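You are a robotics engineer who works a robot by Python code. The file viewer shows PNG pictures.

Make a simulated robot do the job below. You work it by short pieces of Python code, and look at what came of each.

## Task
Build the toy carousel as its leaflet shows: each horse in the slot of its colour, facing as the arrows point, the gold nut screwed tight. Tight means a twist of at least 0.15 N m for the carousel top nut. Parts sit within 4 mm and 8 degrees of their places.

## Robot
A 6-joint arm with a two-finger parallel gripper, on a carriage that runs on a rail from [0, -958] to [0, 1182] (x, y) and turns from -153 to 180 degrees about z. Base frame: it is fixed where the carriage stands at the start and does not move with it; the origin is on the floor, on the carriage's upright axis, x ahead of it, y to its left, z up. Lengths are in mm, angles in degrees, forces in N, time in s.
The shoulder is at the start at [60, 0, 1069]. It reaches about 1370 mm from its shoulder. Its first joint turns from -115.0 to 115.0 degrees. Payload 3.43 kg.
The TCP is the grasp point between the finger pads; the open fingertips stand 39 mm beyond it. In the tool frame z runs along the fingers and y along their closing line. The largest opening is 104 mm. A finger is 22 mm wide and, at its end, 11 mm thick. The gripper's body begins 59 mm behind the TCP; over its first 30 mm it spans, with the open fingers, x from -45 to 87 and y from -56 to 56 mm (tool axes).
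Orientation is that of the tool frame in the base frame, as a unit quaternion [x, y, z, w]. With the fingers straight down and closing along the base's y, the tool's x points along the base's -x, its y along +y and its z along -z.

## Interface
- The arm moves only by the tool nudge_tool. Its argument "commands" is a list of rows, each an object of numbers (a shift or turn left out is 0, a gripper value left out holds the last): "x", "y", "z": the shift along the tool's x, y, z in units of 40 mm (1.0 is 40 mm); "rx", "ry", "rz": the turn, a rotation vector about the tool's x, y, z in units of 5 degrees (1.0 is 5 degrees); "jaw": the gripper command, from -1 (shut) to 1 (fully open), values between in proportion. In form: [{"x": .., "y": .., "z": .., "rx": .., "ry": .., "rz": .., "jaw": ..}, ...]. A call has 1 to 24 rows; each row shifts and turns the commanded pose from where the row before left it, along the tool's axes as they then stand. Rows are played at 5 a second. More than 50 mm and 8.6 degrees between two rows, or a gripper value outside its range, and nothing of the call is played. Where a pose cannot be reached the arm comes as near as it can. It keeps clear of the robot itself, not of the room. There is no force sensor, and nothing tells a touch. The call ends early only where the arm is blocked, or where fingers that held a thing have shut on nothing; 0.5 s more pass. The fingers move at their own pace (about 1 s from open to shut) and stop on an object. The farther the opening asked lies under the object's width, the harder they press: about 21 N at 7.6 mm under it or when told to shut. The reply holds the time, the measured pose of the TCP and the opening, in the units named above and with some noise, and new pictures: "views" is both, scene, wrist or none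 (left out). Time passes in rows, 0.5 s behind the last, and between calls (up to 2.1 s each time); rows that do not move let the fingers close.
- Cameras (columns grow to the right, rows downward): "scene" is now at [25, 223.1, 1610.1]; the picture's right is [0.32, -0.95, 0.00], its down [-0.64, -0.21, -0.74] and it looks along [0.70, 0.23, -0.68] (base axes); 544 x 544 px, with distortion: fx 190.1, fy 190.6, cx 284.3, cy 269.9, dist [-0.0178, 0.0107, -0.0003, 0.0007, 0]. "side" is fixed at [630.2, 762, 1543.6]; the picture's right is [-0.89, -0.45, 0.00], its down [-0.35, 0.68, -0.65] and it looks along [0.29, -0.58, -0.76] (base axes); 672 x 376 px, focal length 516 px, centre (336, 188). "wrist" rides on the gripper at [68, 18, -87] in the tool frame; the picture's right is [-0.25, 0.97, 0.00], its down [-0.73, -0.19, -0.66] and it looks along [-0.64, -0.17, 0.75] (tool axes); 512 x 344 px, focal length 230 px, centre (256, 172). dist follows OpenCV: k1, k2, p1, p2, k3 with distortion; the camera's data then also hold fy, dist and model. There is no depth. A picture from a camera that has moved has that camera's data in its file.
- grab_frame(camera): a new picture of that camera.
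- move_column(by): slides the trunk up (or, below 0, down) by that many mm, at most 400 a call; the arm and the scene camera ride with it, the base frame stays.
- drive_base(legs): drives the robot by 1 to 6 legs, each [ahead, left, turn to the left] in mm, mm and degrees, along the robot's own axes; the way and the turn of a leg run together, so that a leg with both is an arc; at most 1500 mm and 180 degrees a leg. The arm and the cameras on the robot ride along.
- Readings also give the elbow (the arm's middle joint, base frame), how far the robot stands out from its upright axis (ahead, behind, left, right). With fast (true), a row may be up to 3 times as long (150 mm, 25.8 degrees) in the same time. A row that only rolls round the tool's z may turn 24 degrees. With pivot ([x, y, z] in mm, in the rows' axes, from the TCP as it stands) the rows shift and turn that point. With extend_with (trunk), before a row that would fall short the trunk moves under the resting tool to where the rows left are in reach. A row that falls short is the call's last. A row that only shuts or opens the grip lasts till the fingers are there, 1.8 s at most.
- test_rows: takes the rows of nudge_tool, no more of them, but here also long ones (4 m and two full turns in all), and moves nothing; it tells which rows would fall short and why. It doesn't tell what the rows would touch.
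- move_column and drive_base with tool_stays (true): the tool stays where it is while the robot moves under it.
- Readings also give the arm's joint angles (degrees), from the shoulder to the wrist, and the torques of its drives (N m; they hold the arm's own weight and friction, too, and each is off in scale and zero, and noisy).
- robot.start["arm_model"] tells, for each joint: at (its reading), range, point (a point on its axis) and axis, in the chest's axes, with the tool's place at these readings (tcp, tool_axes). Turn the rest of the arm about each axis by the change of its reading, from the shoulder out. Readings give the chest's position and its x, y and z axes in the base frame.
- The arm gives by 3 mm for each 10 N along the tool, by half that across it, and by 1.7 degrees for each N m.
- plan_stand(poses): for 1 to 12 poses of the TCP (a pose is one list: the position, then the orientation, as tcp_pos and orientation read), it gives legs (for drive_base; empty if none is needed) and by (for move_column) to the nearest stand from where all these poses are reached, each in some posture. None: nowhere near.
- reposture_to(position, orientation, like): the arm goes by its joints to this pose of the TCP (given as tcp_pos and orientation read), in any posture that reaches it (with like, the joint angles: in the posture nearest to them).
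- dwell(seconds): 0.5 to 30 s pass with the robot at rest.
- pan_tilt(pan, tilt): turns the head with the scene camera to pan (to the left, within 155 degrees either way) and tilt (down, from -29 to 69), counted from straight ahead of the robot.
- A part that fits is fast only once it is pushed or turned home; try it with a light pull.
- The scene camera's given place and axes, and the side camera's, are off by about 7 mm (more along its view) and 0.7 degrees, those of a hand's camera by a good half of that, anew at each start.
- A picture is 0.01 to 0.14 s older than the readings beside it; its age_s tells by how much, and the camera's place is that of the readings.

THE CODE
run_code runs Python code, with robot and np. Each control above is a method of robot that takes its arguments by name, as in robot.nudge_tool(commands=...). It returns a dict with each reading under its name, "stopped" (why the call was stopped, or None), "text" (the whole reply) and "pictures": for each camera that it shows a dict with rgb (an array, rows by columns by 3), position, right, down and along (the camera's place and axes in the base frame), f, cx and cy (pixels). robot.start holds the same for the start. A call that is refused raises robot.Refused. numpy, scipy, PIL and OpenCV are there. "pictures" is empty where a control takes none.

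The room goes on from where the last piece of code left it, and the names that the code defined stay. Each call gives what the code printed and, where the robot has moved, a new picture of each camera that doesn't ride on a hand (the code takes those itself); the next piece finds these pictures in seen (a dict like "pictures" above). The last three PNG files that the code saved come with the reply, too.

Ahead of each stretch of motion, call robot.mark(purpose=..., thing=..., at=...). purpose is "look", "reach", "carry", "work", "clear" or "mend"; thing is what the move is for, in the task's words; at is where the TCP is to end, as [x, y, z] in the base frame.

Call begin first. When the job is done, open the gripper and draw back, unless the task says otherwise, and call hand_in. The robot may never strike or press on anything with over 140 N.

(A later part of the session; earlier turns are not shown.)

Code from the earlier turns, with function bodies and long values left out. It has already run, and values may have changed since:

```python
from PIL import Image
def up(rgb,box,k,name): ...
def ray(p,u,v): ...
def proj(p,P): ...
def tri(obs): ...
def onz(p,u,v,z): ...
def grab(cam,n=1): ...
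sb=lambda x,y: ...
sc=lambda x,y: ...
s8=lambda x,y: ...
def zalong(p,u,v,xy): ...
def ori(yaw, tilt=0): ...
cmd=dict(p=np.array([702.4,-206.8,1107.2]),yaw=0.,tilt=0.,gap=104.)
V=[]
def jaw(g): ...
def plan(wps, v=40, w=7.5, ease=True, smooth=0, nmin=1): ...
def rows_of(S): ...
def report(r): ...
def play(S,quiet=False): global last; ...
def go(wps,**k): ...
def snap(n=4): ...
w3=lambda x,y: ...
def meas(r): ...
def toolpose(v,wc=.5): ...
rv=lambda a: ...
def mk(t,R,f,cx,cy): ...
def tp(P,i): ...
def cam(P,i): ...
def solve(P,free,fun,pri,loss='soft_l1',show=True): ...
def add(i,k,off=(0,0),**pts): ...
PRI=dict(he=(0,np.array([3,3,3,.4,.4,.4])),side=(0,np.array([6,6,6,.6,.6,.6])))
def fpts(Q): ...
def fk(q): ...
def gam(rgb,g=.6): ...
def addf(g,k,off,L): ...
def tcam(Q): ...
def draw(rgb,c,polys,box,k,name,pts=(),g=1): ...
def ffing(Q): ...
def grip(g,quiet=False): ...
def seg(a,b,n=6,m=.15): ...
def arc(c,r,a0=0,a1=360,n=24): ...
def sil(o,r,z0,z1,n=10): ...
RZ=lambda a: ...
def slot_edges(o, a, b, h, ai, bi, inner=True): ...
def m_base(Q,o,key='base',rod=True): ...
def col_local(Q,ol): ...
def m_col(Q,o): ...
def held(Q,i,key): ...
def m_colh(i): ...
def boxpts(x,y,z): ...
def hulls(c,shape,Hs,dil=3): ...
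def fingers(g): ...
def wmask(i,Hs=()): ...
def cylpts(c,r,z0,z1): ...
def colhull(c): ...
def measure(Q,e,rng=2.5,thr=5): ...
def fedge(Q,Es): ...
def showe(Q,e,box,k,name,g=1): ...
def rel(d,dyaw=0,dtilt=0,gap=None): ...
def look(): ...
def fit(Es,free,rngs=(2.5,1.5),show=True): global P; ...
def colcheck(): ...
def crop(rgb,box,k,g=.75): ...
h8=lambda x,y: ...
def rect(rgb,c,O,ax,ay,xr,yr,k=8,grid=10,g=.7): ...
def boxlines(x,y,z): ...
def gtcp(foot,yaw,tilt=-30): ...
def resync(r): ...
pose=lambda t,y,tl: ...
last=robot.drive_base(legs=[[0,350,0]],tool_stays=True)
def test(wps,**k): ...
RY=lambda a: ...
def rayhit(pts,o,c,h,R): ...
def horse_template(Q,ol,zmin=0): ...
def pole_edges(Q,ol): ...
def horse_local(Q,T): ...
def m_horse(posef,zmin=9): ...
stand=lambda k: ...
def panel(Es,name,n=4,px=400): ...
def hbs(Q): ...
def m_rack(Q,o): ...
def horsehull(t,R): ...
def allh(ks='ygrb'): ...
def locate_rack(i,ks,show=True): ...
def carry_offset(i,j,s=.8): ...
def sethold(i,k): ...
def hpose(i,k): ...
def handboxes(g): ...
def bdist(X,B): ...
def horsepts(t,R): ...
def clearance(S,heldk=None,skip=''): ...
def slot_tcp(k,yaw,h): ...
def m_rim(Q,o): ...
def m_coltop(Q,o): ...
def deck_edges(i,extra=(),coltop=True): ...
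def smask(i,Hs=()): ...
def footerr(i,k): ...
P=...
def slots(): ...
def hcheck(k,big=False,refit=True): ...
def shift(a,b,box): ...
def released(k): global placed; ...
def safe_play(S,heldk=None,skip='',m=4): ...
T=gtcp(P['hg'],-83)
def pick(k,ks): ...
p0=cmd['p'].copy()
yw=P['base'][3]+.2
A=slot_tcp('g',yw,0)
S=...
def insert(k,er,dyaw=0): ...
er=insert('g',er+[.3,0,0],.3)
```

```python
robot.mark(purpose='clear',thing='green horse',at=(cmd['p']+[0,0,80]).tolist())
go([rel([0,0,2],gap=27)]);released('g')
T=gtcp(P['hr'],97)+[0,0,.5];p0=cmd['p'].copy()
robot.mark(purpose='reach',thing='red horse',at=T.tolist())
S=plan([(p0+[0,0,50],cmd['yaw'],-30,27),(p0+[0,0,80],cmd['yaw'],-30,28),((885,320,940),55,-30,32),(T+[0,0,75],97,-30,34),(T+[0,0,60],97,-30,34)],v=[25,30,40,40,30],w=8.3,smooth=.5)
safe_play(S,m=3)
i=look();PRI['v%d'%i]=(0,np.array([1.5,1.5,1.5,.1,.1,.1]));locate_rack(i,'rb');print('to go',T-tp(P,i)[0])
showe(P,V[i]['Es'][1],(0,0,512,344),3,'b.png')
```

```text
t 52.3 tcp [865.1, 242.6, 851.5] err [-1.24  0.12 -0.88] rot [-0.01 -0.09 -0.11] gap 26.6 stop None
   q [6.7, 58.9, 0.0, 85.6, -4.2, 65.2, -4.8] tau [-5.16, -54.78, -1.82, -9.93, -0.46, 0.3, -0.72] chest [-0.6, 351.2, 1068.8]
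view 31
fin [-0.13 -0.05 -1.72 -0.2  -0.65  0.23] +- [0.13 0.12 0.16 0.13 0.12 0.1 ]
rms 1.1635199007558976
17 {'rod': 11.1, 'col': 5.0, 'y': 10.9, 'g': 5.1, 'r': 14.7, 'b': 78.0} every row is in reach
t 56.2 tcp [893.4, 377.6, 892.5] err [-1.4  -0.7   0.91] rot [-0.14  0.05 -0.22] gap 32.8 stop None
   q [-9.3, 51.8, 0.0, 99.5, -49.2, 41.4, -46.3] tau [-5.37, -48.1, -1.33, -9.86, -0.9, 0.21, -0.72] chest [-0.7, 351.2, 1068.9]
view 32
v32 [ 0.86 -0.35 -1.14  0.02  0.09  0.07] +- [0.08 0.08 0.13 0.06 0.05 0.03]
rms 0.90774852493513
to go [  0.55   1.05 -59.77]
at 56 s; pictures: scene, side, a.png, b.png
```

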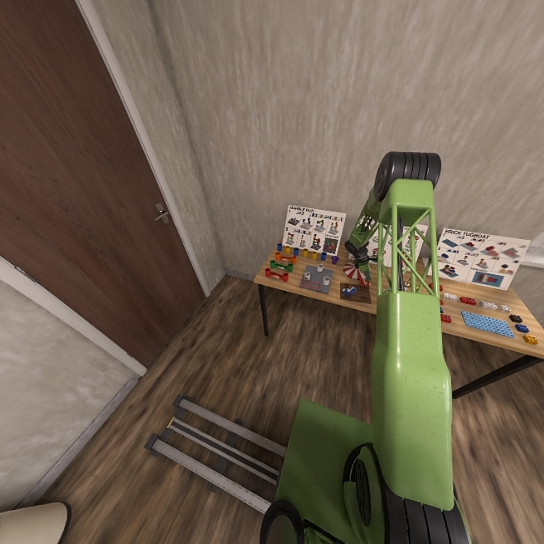

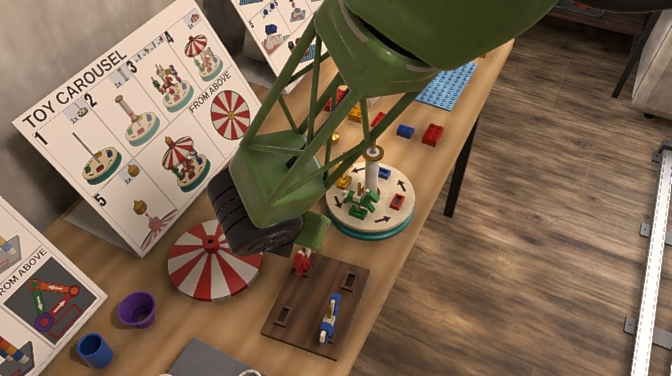

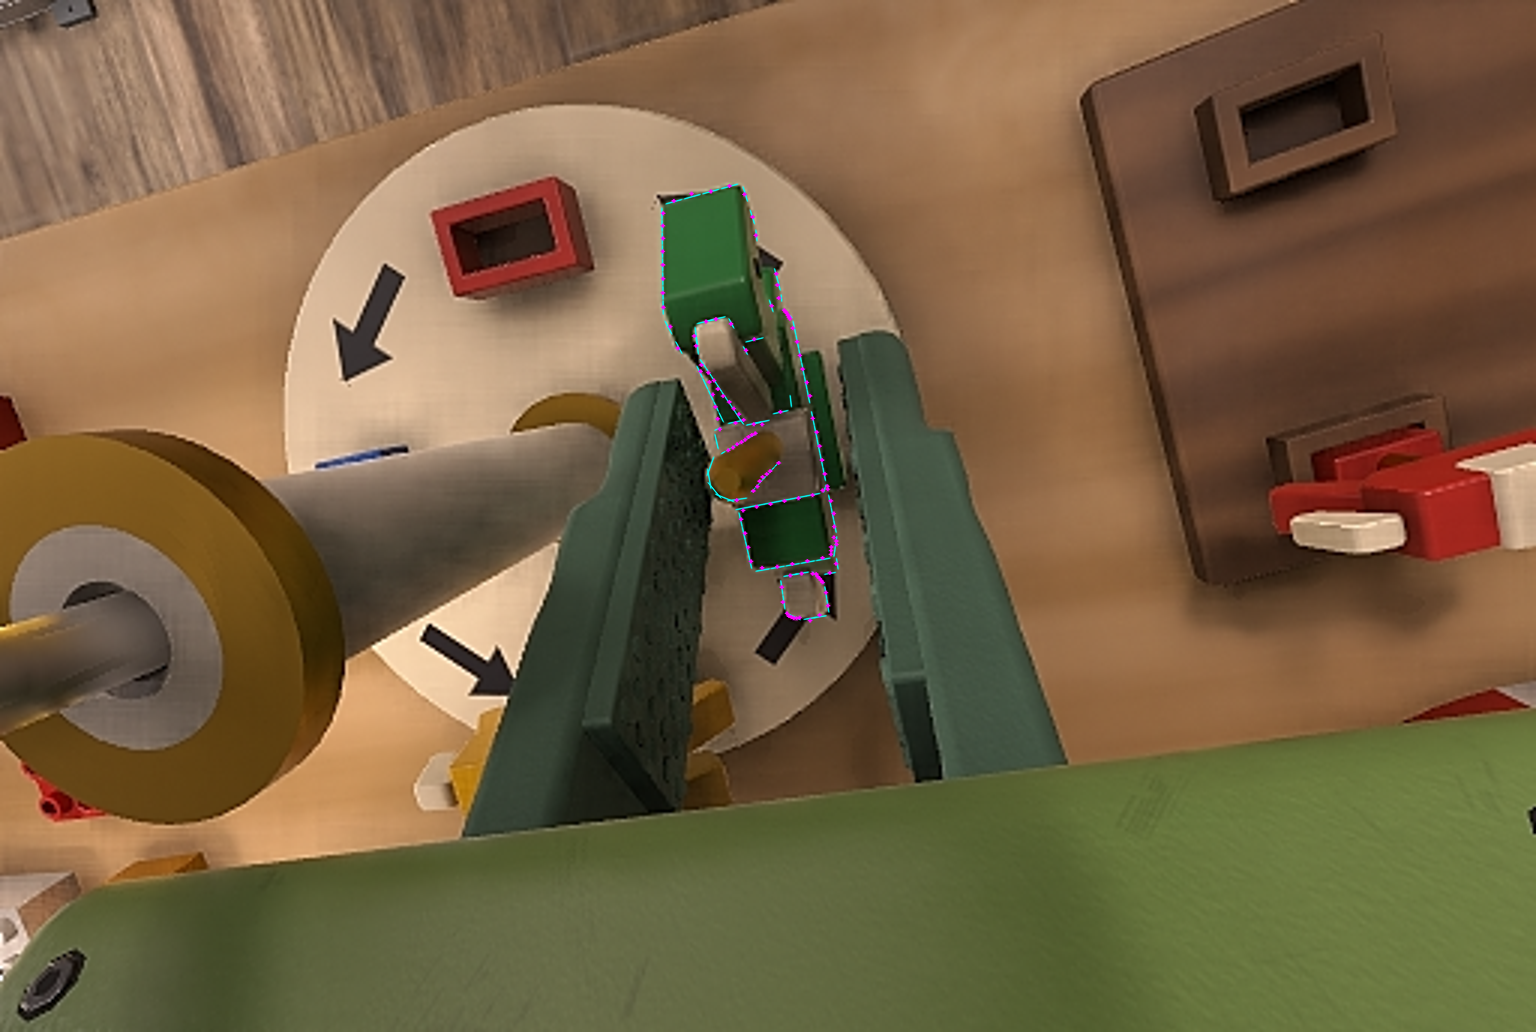

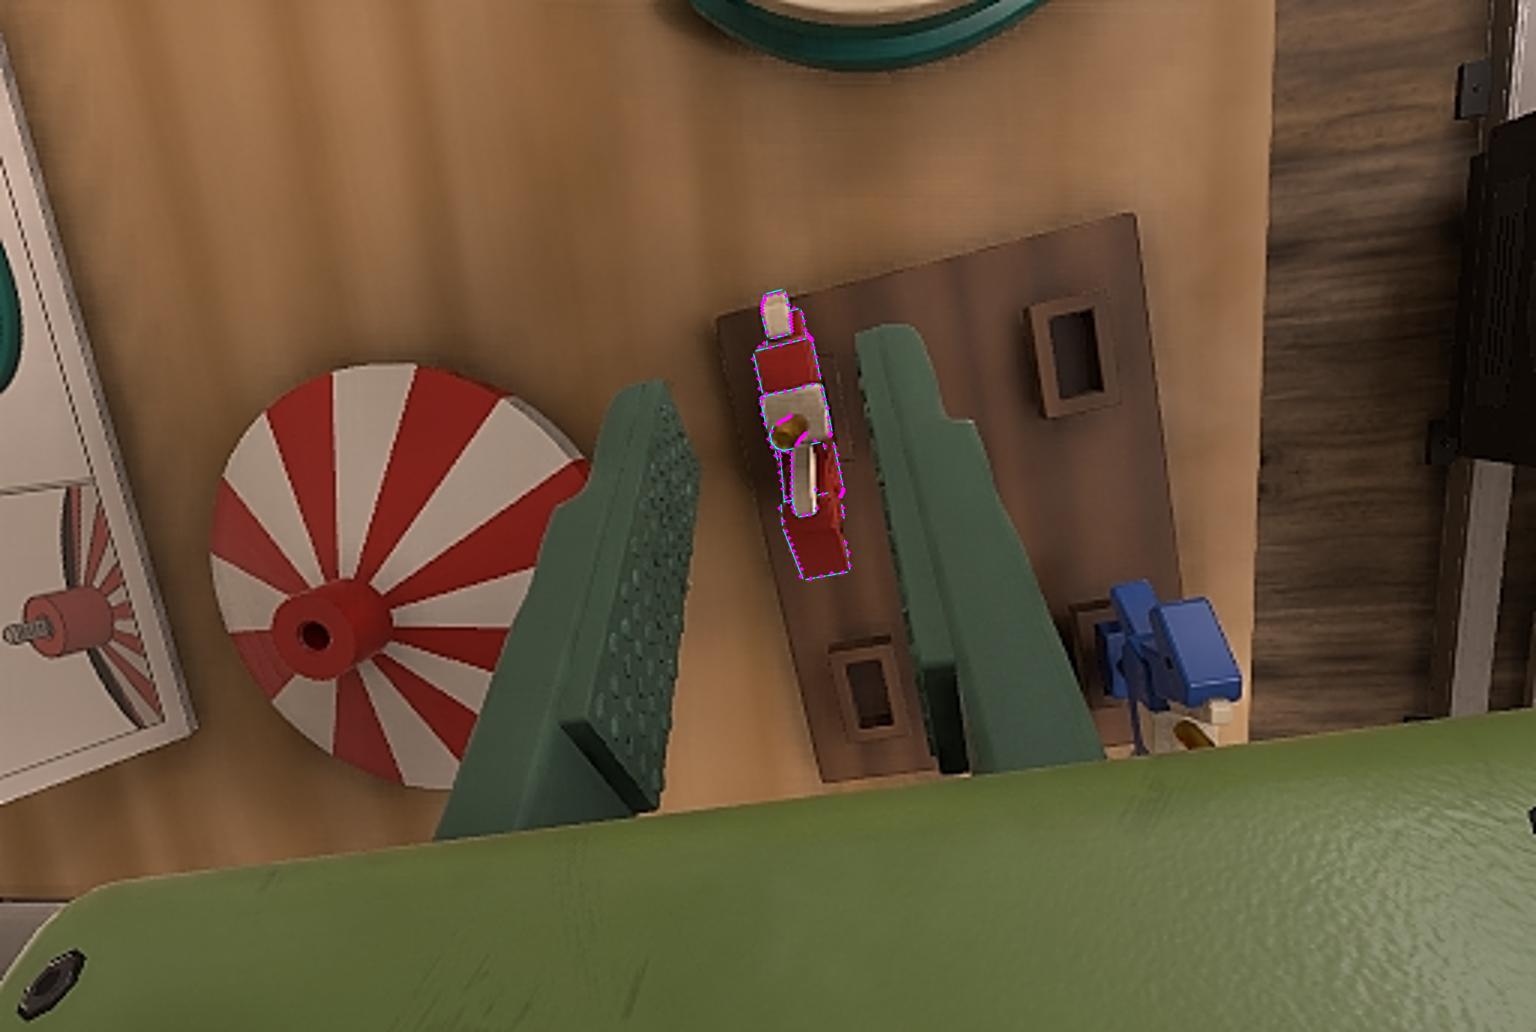

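```python
T=T+[-.3,-.3,0]
pick('r','rb')
assert 12<last['finger_gap']<16
p0=cmd['p'].copy();yw=-90+P['base'][3]+.1;A=slot_tcp('r',yw,0)
robot.mark(purpose='carry',thing='red horse',at=A.tolist())
S=plan([(p0+[0,0,24],97,-30,0),(p0+[-15,-10,105],57,-30,0),((815,305,955),-25,-30,0),(A+[-3,0,92],yw,-30,0)],v=[12.01,40,40,40],w=8.5,smooth=.3,ease=False)
safe_play(S,'r',m=8)
er=hcheck('r',True)
```

```text
4 {'rod': 146.2, 'col': 136.0, 'y': 131.6, 'g': 104.0, 'r': 5.5, 'b': 33.8} every row is in reach
t 57.3 tcp [895.5, 379.2, 830.5] err [ 0.45  0.15 -1.32] rot [ 0.02 -0.06 -0.01] gap 27.4 stop None
   q [-9.3, 56.1, 0.0, 99.1, -52.6, 39.0, -41.8] tau [-5.05, -51.19, -0.81, -6.93, -0.9, 0.04, -0.65] chest [-0.5, 351.2, 1068.9]
view 33
v33 [ 0.28 -1.73  1.61  0.09  0.1  -0.03] +- [0.03 0.04 0.12 0.05 0.05 0.04]
rms 1.0485935268872364
to go [-1.28  0.53 -0.52]
before [-25.32   0.67  54.99   0.     0.     0.  ]
t 58.1 tcp [895.6, 379.2, 830.4] err [ 0.55  0.15 -1.42] rot [ 0.02 -0.06 -0.01] gap 14.2 stop None
   q [-9.3, 56.1, 0.0, 99.1, -52.6, 39.0, -41.8] tau [-5.43, -50.19, -1.44, -7.96, -0.92, 0.2, -0.79] chest [-0.5, 351.2, 1068.9]
view 34
Hr [-25.3    0.42  54.87   0.35   0.15   0.2 ] +- [0.16 0.25 0.3  0.24 0.22 0.17]
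rms 1.1567953447165797
24 {'rod': 25.1, 'col': 15.7, 'y': 85.6, 'g': 29.1, 'b': 35.8} every row is in reach
t 63.4 tcp [802.5, 182.7, 949.7] err [-0.19  0.89  0.45] rot [-0.   -0.13 -0.07] gap 14.2 stop None
   q [20.4, 45.9, 0.0, 105.0, 39.1, 47.8, 37.5] tau [-5.42, -46.84, -2.14, -7.13, -0.12, 0.22, -0.73] chest [-0.4, 351.3, 1068.9]
view 35
v35 [-0.79 -0.64  0.46  0.07 -0.09 -0.03] +- [0.09 0.09 0.18 0.03 0.04 0.07]
rms 0.8494660846416403
Hr [-25.36  -0.03  54.54  -0.06  -0.07  -0.21] +- [0.16 0.24 0.25 0.23 0.2  0.16]
rms 0.9869970266105149
foot-slot [-4.14 -0.03 93.17] rot [-0.1  -0.04  0.05]
at 63 s; pictures: scene, side, a.png, b.png, c.png
```

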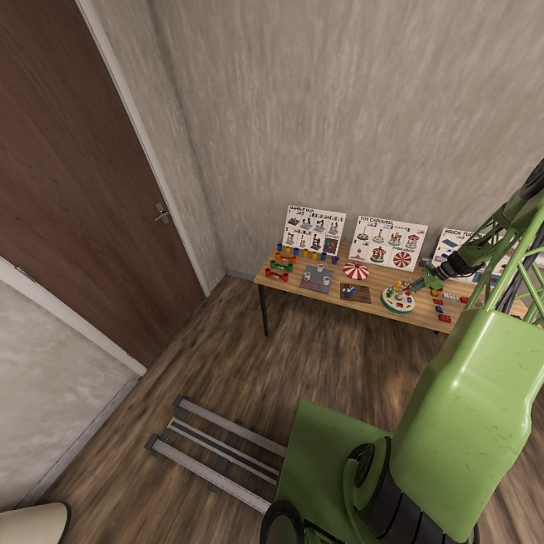

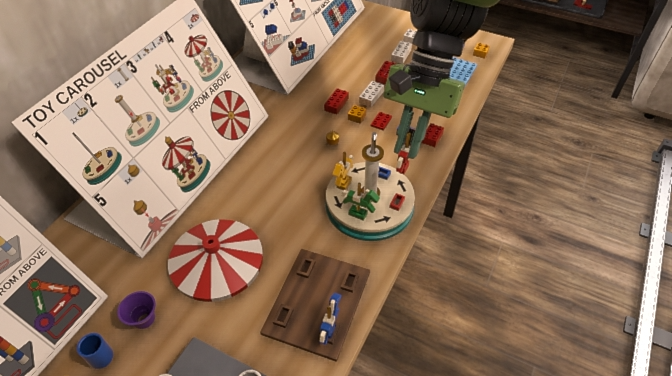

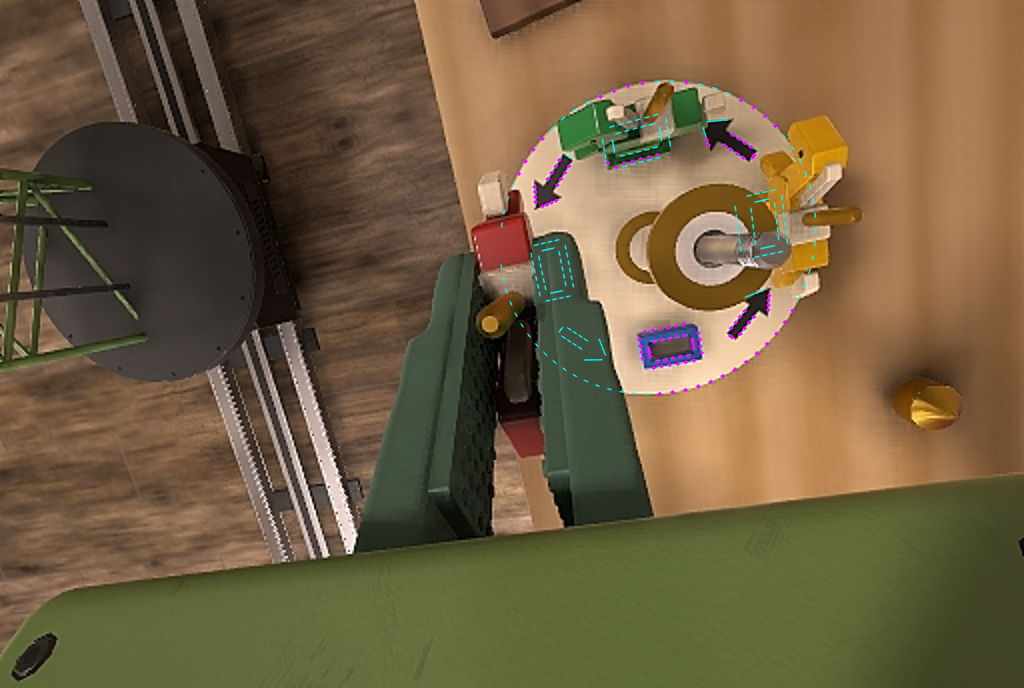

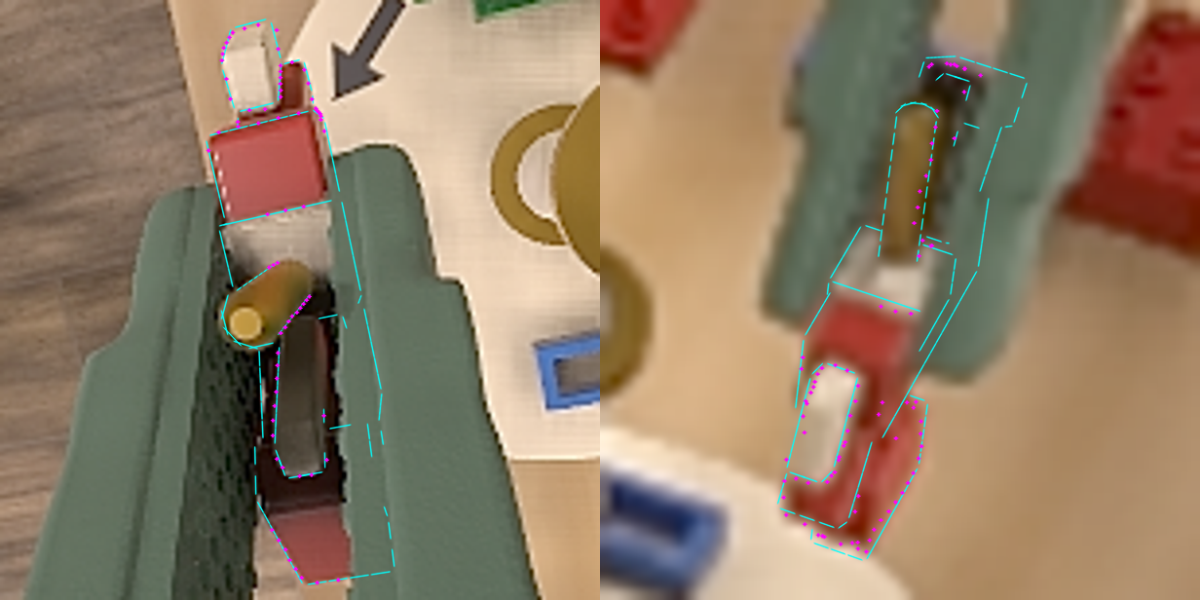

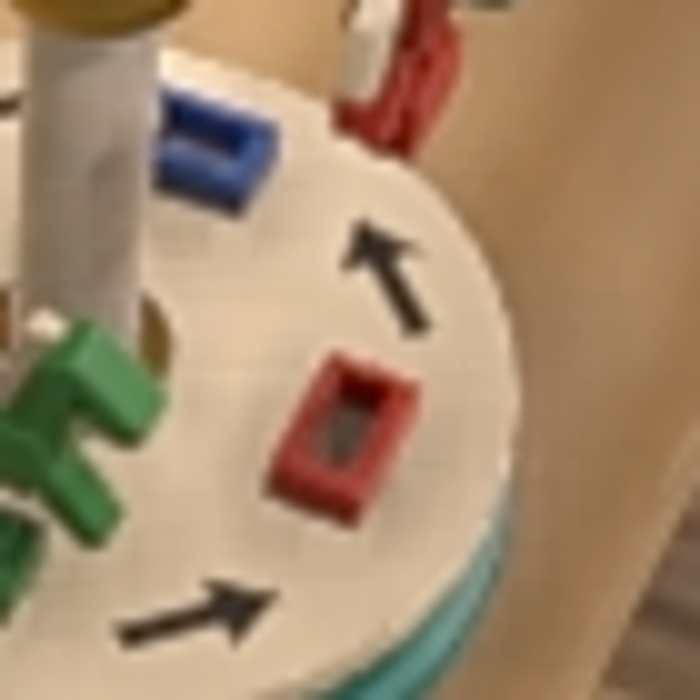

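```python
print(clearance(plan([rel([3.6,0,-60]),rel([3.6,0,-96])]),'r'))
go([rel([3.6,0,-60]),rel([3.6,0,-79.5])],v=25)
er=hcheck('r')
```

```text
{'rod': 9.3, 'col': 4.4, 'y': 59.5, 'g': 14.9, 'b': 196.7}
t 64.8 tcp [804.2, 182.1, 869.2] err [-2.09  0.29 -0.55] rot [-0.08 -0.25  0.07] gap 14.2 stop None
   q [20.3, 51.8, 0.0, 104.9, 42.8, 43.4, 32.3] tau [-5.75, -48.14, -1.13, -7.36, -0.26, 0.17, -0.63] chest [-0.5, 351.2, 1068.9]
view 36
v36 [ 0.31  0.01 -0.83  0.19 -0.29 -0.03] +- [0.06 0.08 0.09 0.03 0.04 0.08]
rms 1.5307594253676156
Hr [-25.53   0.07  54.64   0.11  -0.1   -0.22] +- [0.17 0.26 0.25 0.25 0.2  0.16]
rms 1.113848223822484
foot-slot [-1.23  0.18 11.23] rot [ 0.1  -0.22  0.19]
at 65 s; pictures: scene, side, a.png, b.png, c.png
```

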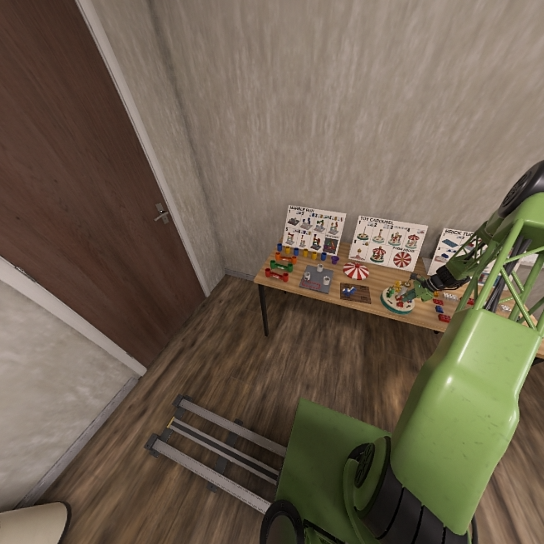

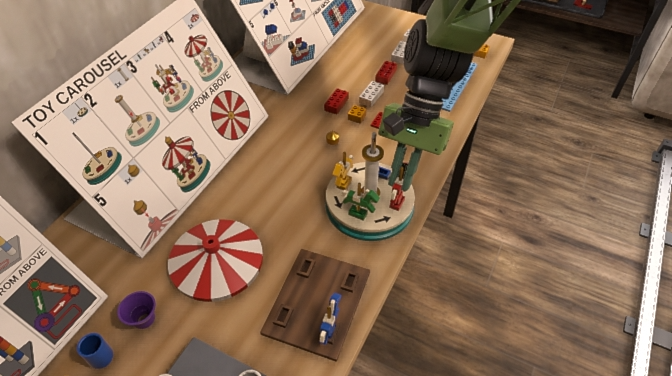

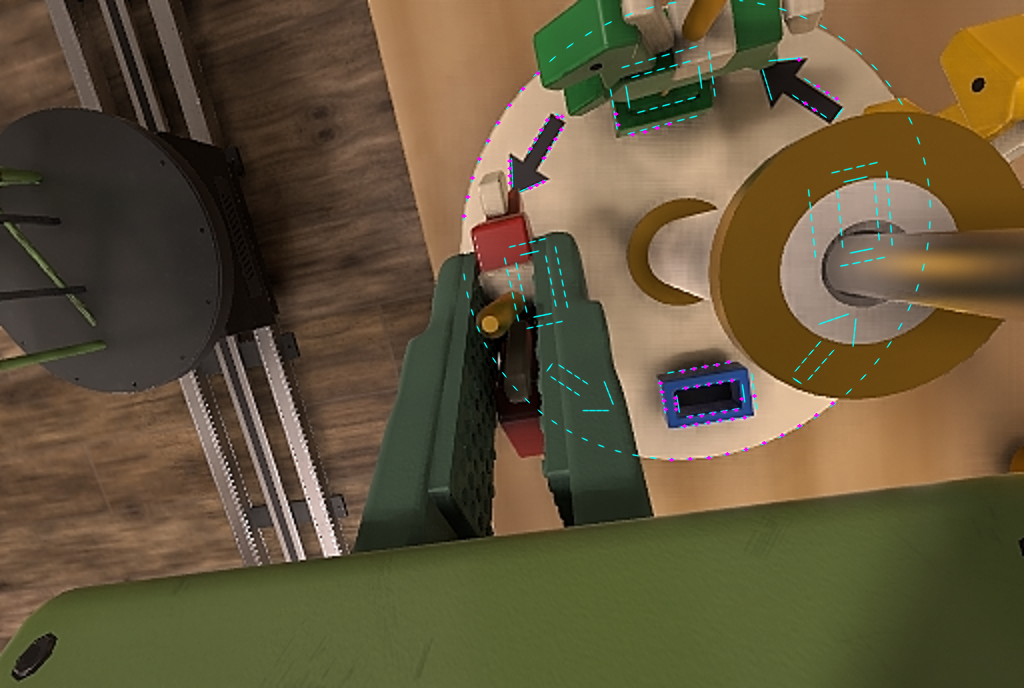

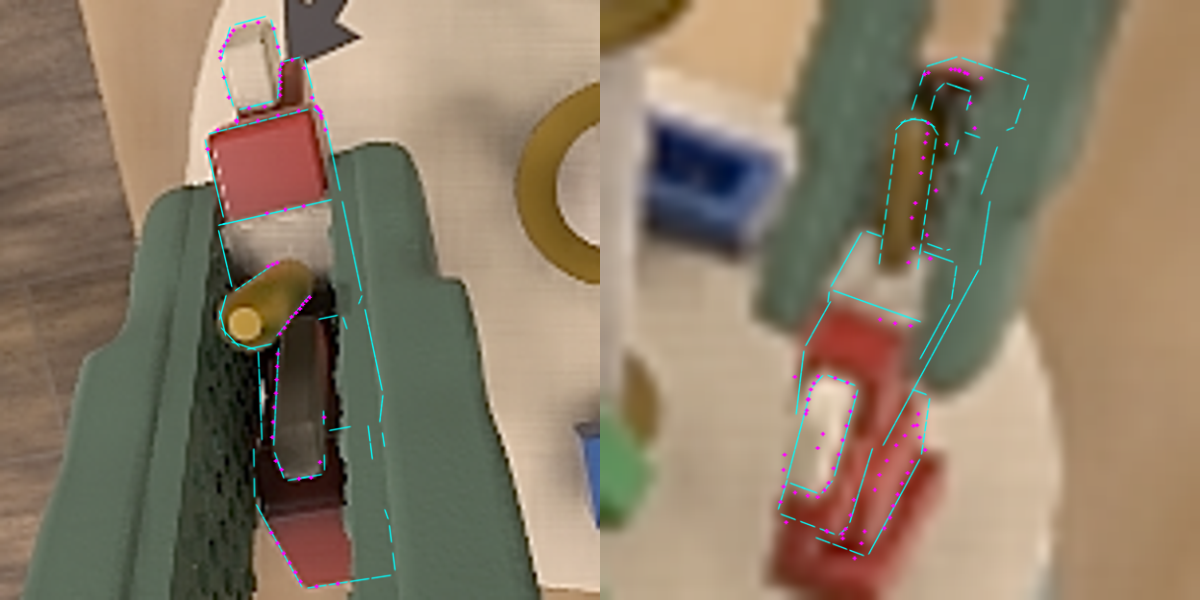

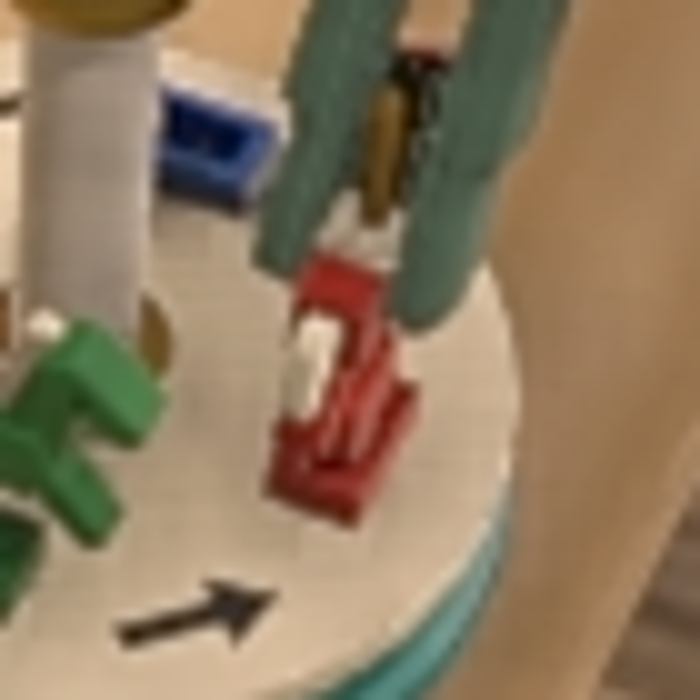

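```python
i=36;P['v36']=PRI['v36'][0].copy();fit(V[i]['Es'][:1],['v36'],(4,2.5,1.5));footerr(i,'r')
V[i]['Es'][1]['sig']=1.2;fit(V[i]['Es'],['v36'],(4,2.5,2));er=footerr(i,'r')
showe(P,V[i]['Es'][1],(300,30,512,230),5,'a.png')
_de=deck_edges
def deck_edges(i,extra=(),coltop=True):
    Es=_de(i,extra,coltop);fit(Es[:1],['v%d'%i],(4,2.5),show=False)
    if coltop: Es[1]['sig']=1.2
    return Es
```

```text
v36 [ 1.24  0.53  0.    0.06 -0.09  0.01] +- [0.13 0.15 0.14 0.08 0.08 0.06]
rms 1.0673984973360024
foot-slot [-0.52  0.56 12.05] rot [-0.03 -0.02  0.23]
v36 [ 1.04  0.75 -0.25 -0.07 -0.23 -0.01] +- [0.06 0.07 0.09 0.03 0.04 0.06]
rms 0.9080007286406094
foot-slot [-0.56  0.65 11.79] rot [-0.16 -0.17  0.22]
at 65 s; pictures: a.png
```

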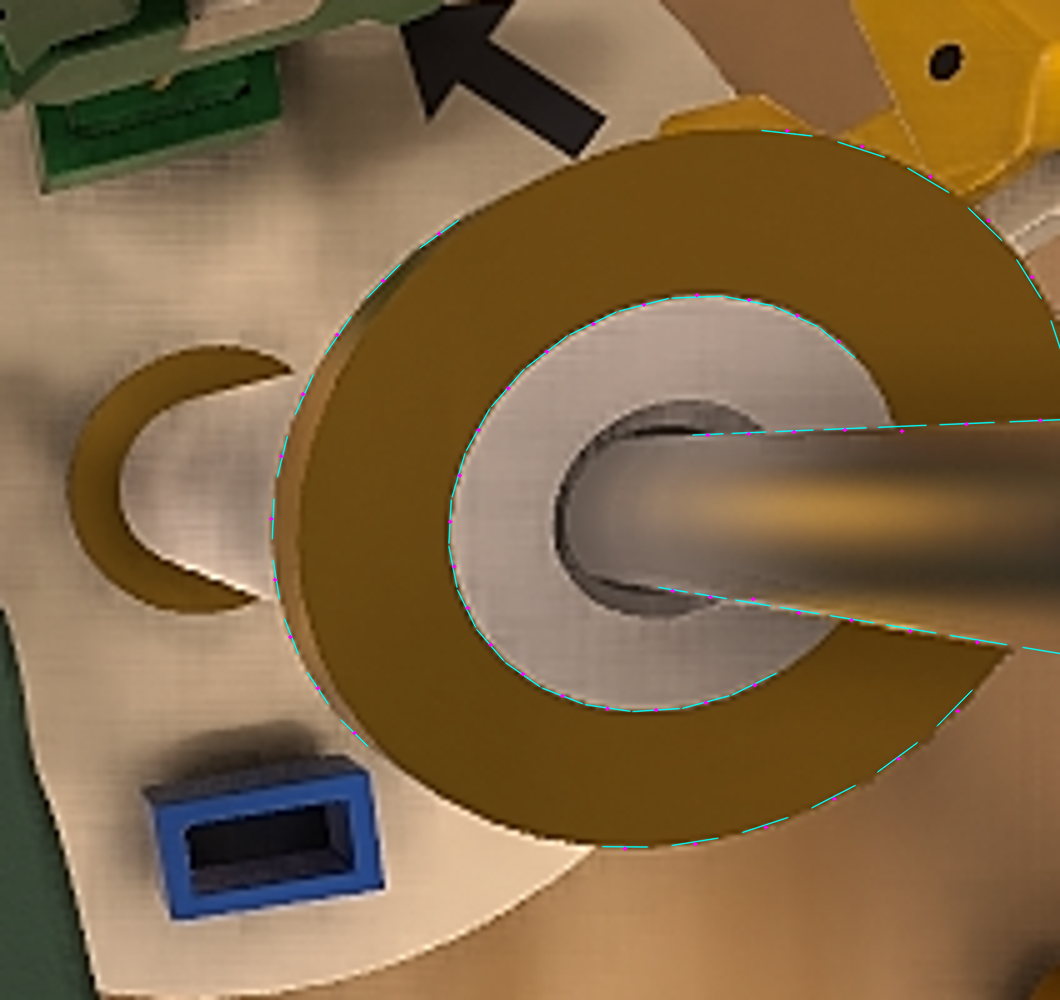

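```python
er=insert('r',np.array([-.58,.59,er[2]]),-.1)
```

```text
t 65.7 tcp [805.7, 182.1, 861.3] err [-1.05  0.76 -0.66] rot [-0.08 -0.25  0.17] gap 14.2 stop None
   q [20.3, 52.3, 0.0, 104.8, 43.1, 43.1, 31.8] tau [-5.68, -47.89, -1.23, -7.04, -0.29, 0.06, -0.57] chest [-0.6, 351.2, 1068.9]
view 37
v37 [-0.2   0.11  0.53 -0.05 -0.13 -0.  ] +- [0.06 0.06 0.09 0.03 0.03 0.05]
rms 0.717051788770945
Hr [-25.39   0.05  54.71   0.06   0.02  -0.36] +- [0.18 0.27 0.26 0.26 0.21 0.17]
rms 1.1692650565073888
foot-slot [-0.27  0.1   4.66] rot [-0.09 -0.17  0.06]
t 66.5 tcp [806.7, 180.1, 855.0] err [-0.05 -1.24  2.1 ] rot [-0.1  -0.23  0.09] gap 14.2 stop None
   q [20.4, 52.9, 0.0, 104.7, 43.4, 42.9, 31.3] tau [-4.96, -45.9, -2.5, -6.27, -0.33, -0.42, -0.57] chest [-0.7, 351.2, 1069.0]
view 38
v38 [-0.9   1.87  0.74 -0.07 -0.2  -0.05] +- [0.05 0.06 0.09 0.03 0.03 0.05]
rms 0.6639662759290608
Hr [-25.52  -0.09  54.63  -0.09  -0.13  -0.46] +- [0.16 0.27 0.26 0.26 0.2  0.17]
rms 1.1047684468581267
foot-slot [-0.13 -0.26 -1.42] rot [-0.22  0.01 -0.08]
at 67 s; pictures: scene, side, a.png, b.png, c.png
```

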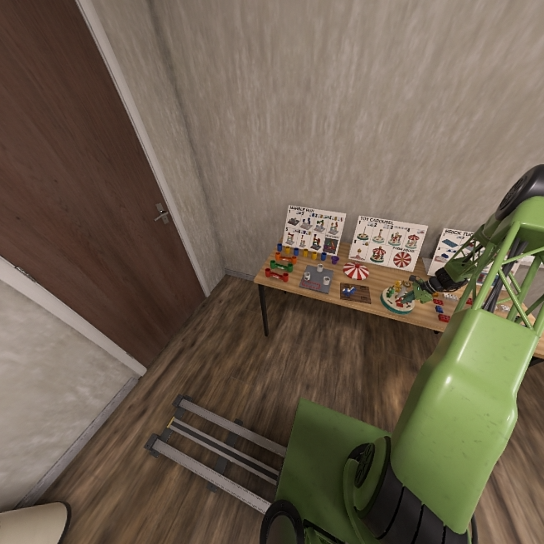

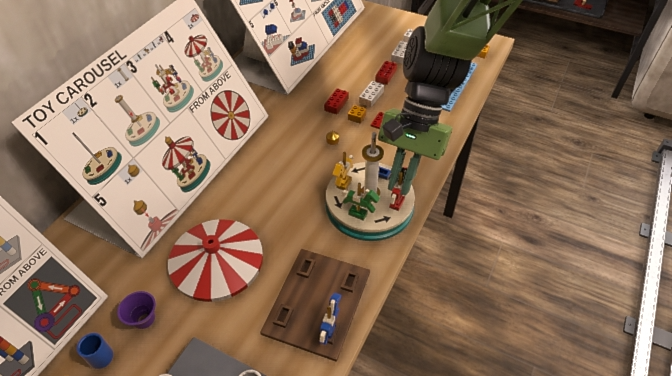

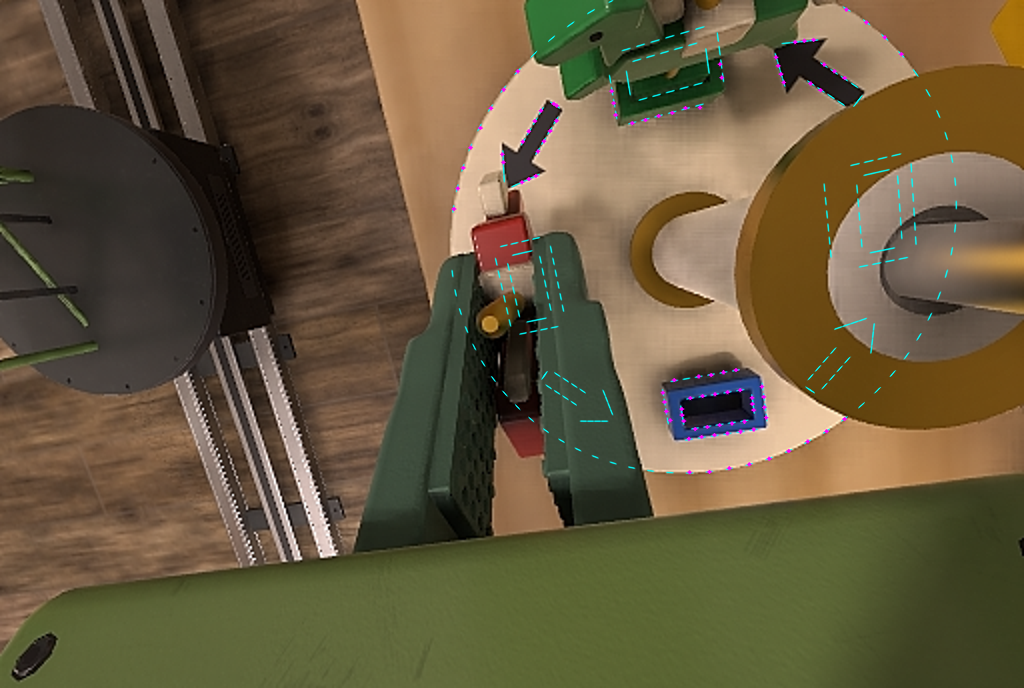

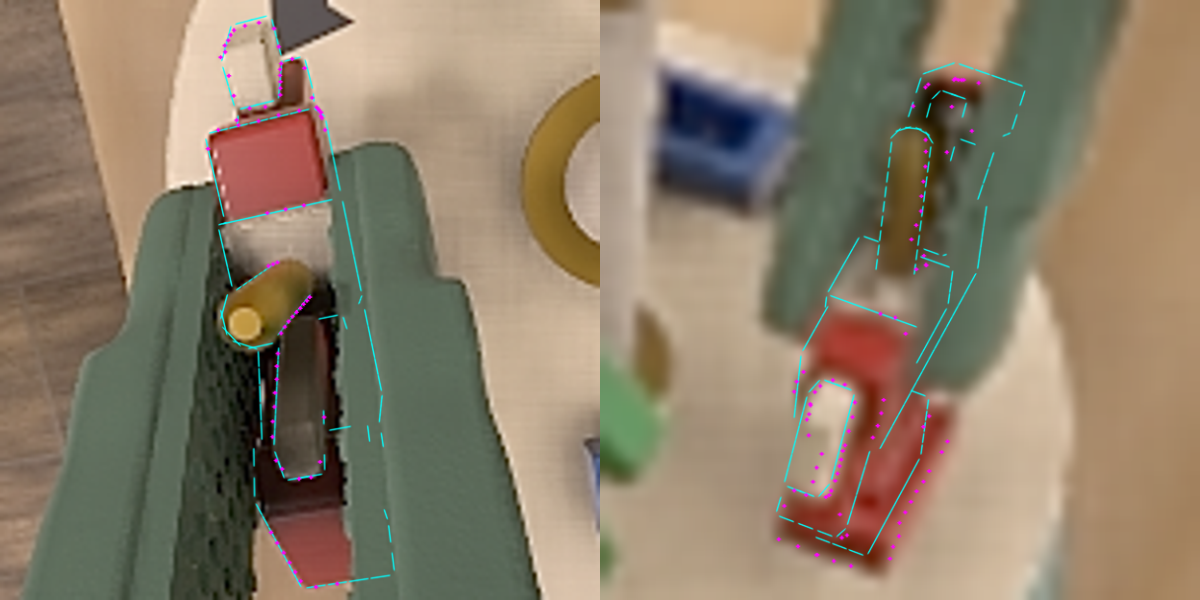

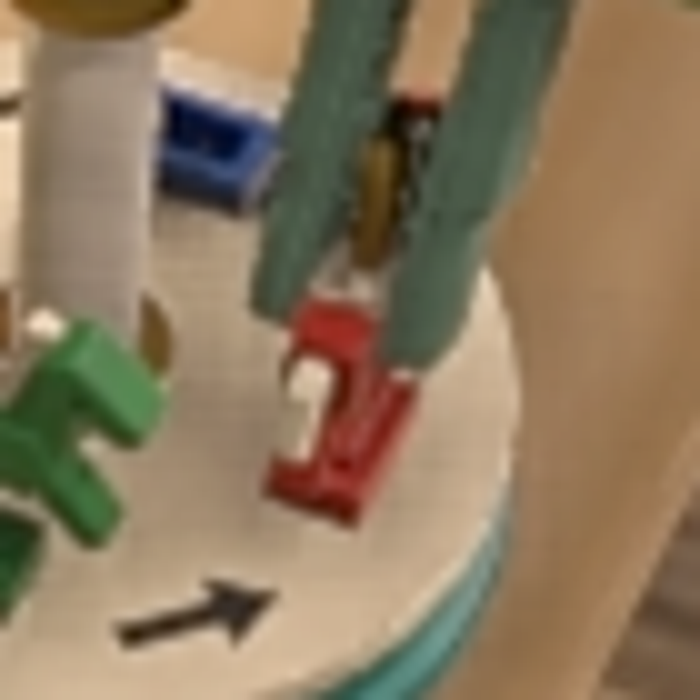

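```python
robot.mark(purpose='clear',thing='red horse',at=(cmd['p']+[0,0,90]).tolist())
go([rel([0,0,2],gap=27)]);released('r');Image.open('a.png').save('c.png')
T=gtcp(P['hb'],-83)+[0,0,1];p0=cmd['p'].copy()
robot.mark(purpose='reach',thing='blue horse',at=T.tolist())
S=plan([(p0+[0,0,55],cmd['yaw'],-30,27),(p0+[-4,6,100],-89,-30,28),((798,320,955),-86,-30,32),(T+[0,-8,85],-83,-30,34),(T+[0,0,62],-83,-30,34)],v=[25,35,40,40,30],smooth=.5)
safe_play(S,m=3)
i=look();PRI['v%d'%i]=(0,np.array([1.5,1.5,1.5,.1,.1,.1]));locate_rack(i,'b');d=T-tp(P,i)[0];print('to go',d)
showe(P,V[i]['Es'][1],(0,0,512,344),2,'b.png')
assert np.abs(d[:2]).max()<3
T=T+[-.4,0,0];pick('b','b')
```

```text
t 67.3 tcp [807.0, 179.8, 854.5] err [ 0.25 -1.54 -0.4 ] rot [-0.1  -0.23  0.09] gap 26.7 stop None
   q [20.4, 52.9, 0.0, 104.7, 43.4, 42.9, 31.3] tau [-6.52, -48.63, -1.6, -6.74, -0.3, 0.16, -0.76] chest [-0.5, 351.2, 1068.8]
view 39
fin [ 0.09 -0.03 -1.66  0.14 -0.18 -0.  ] +- [0.14 0.16 0.19 0.16 0.16 0.1 ]
rms 1.2819531606466414
12 {'rod': 9.9, 'col': 3.7, 'y': 61.8, 'g': 32.0, 'r': 5.2, 'b': 15.7} every row is in reach
t 70.2 tcp [804.6, 451.0, 893.5] err [-0.8   0.   -0.12] rot [-0.37 -0.08 -0.22] gap 32.7 stop None
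   q [0.5, 48.4, 0.0, 110.4, 53.0, 38.0, 35.4] tau [-5.97, -46.27, -0.01, -6.28, -0.23, 0.23, -0.77] chest [-0.6, 351.1, 1068.9]
view 40
v40 [ 0.45 -0.17 -0.57 -0.11  0.02 -0.  ] +- [0.09 0.08 0.17 0.05 0.05 0.04]
rms 0.9058405899288579
to go [  0.36   0.17 -61.31]
4 {'rod': 113.9, 'col': 122.8, 'y': 139.1, 'g': 103.1, 'r': 141.6, 'b': 5.8} every row is in reach
t 71.4 tcp [806.6, 449.2, 832.1] err [ 1.24 -1.97 -0.22] rot [-0.26 -0.21  0.  ] gap 27.8 stop None
   q [0.4, 53.2, 0.0, 109.9, 57.5, 35.7, 29.5] tau [-5.16, -48.72, -0.29, -7.09, -0.32, 0.14, -0.53] chest [-0.4, 351.2, 1068.9]
view 41
v41 [ 0.09 -0.56  0.65  0.15  0.06  0.04] +- [0.05 0.06 0.17 0.07 0.06 0.05]
rms 1.7560432132634363
to go [-1.68  2.36 -1.13]
Traceback (most recent call last):
  File "code47", line 11, in <module>
    T=T+[-.4,0,0];pick('b','b')
                  ~~~~^^^^^^^^^
  File "code39", line 6, in pick
    assert np.abs(d[:2]).max()<1.5 and abs(d[2])<2.2
           ^^^^^^^^^^^^^^^^^^^^^^^^^^^^^^^^^^^^^^^^^
AssertionError
at 71 s; pictures: scene, side, a.png, c.png, b.png
```

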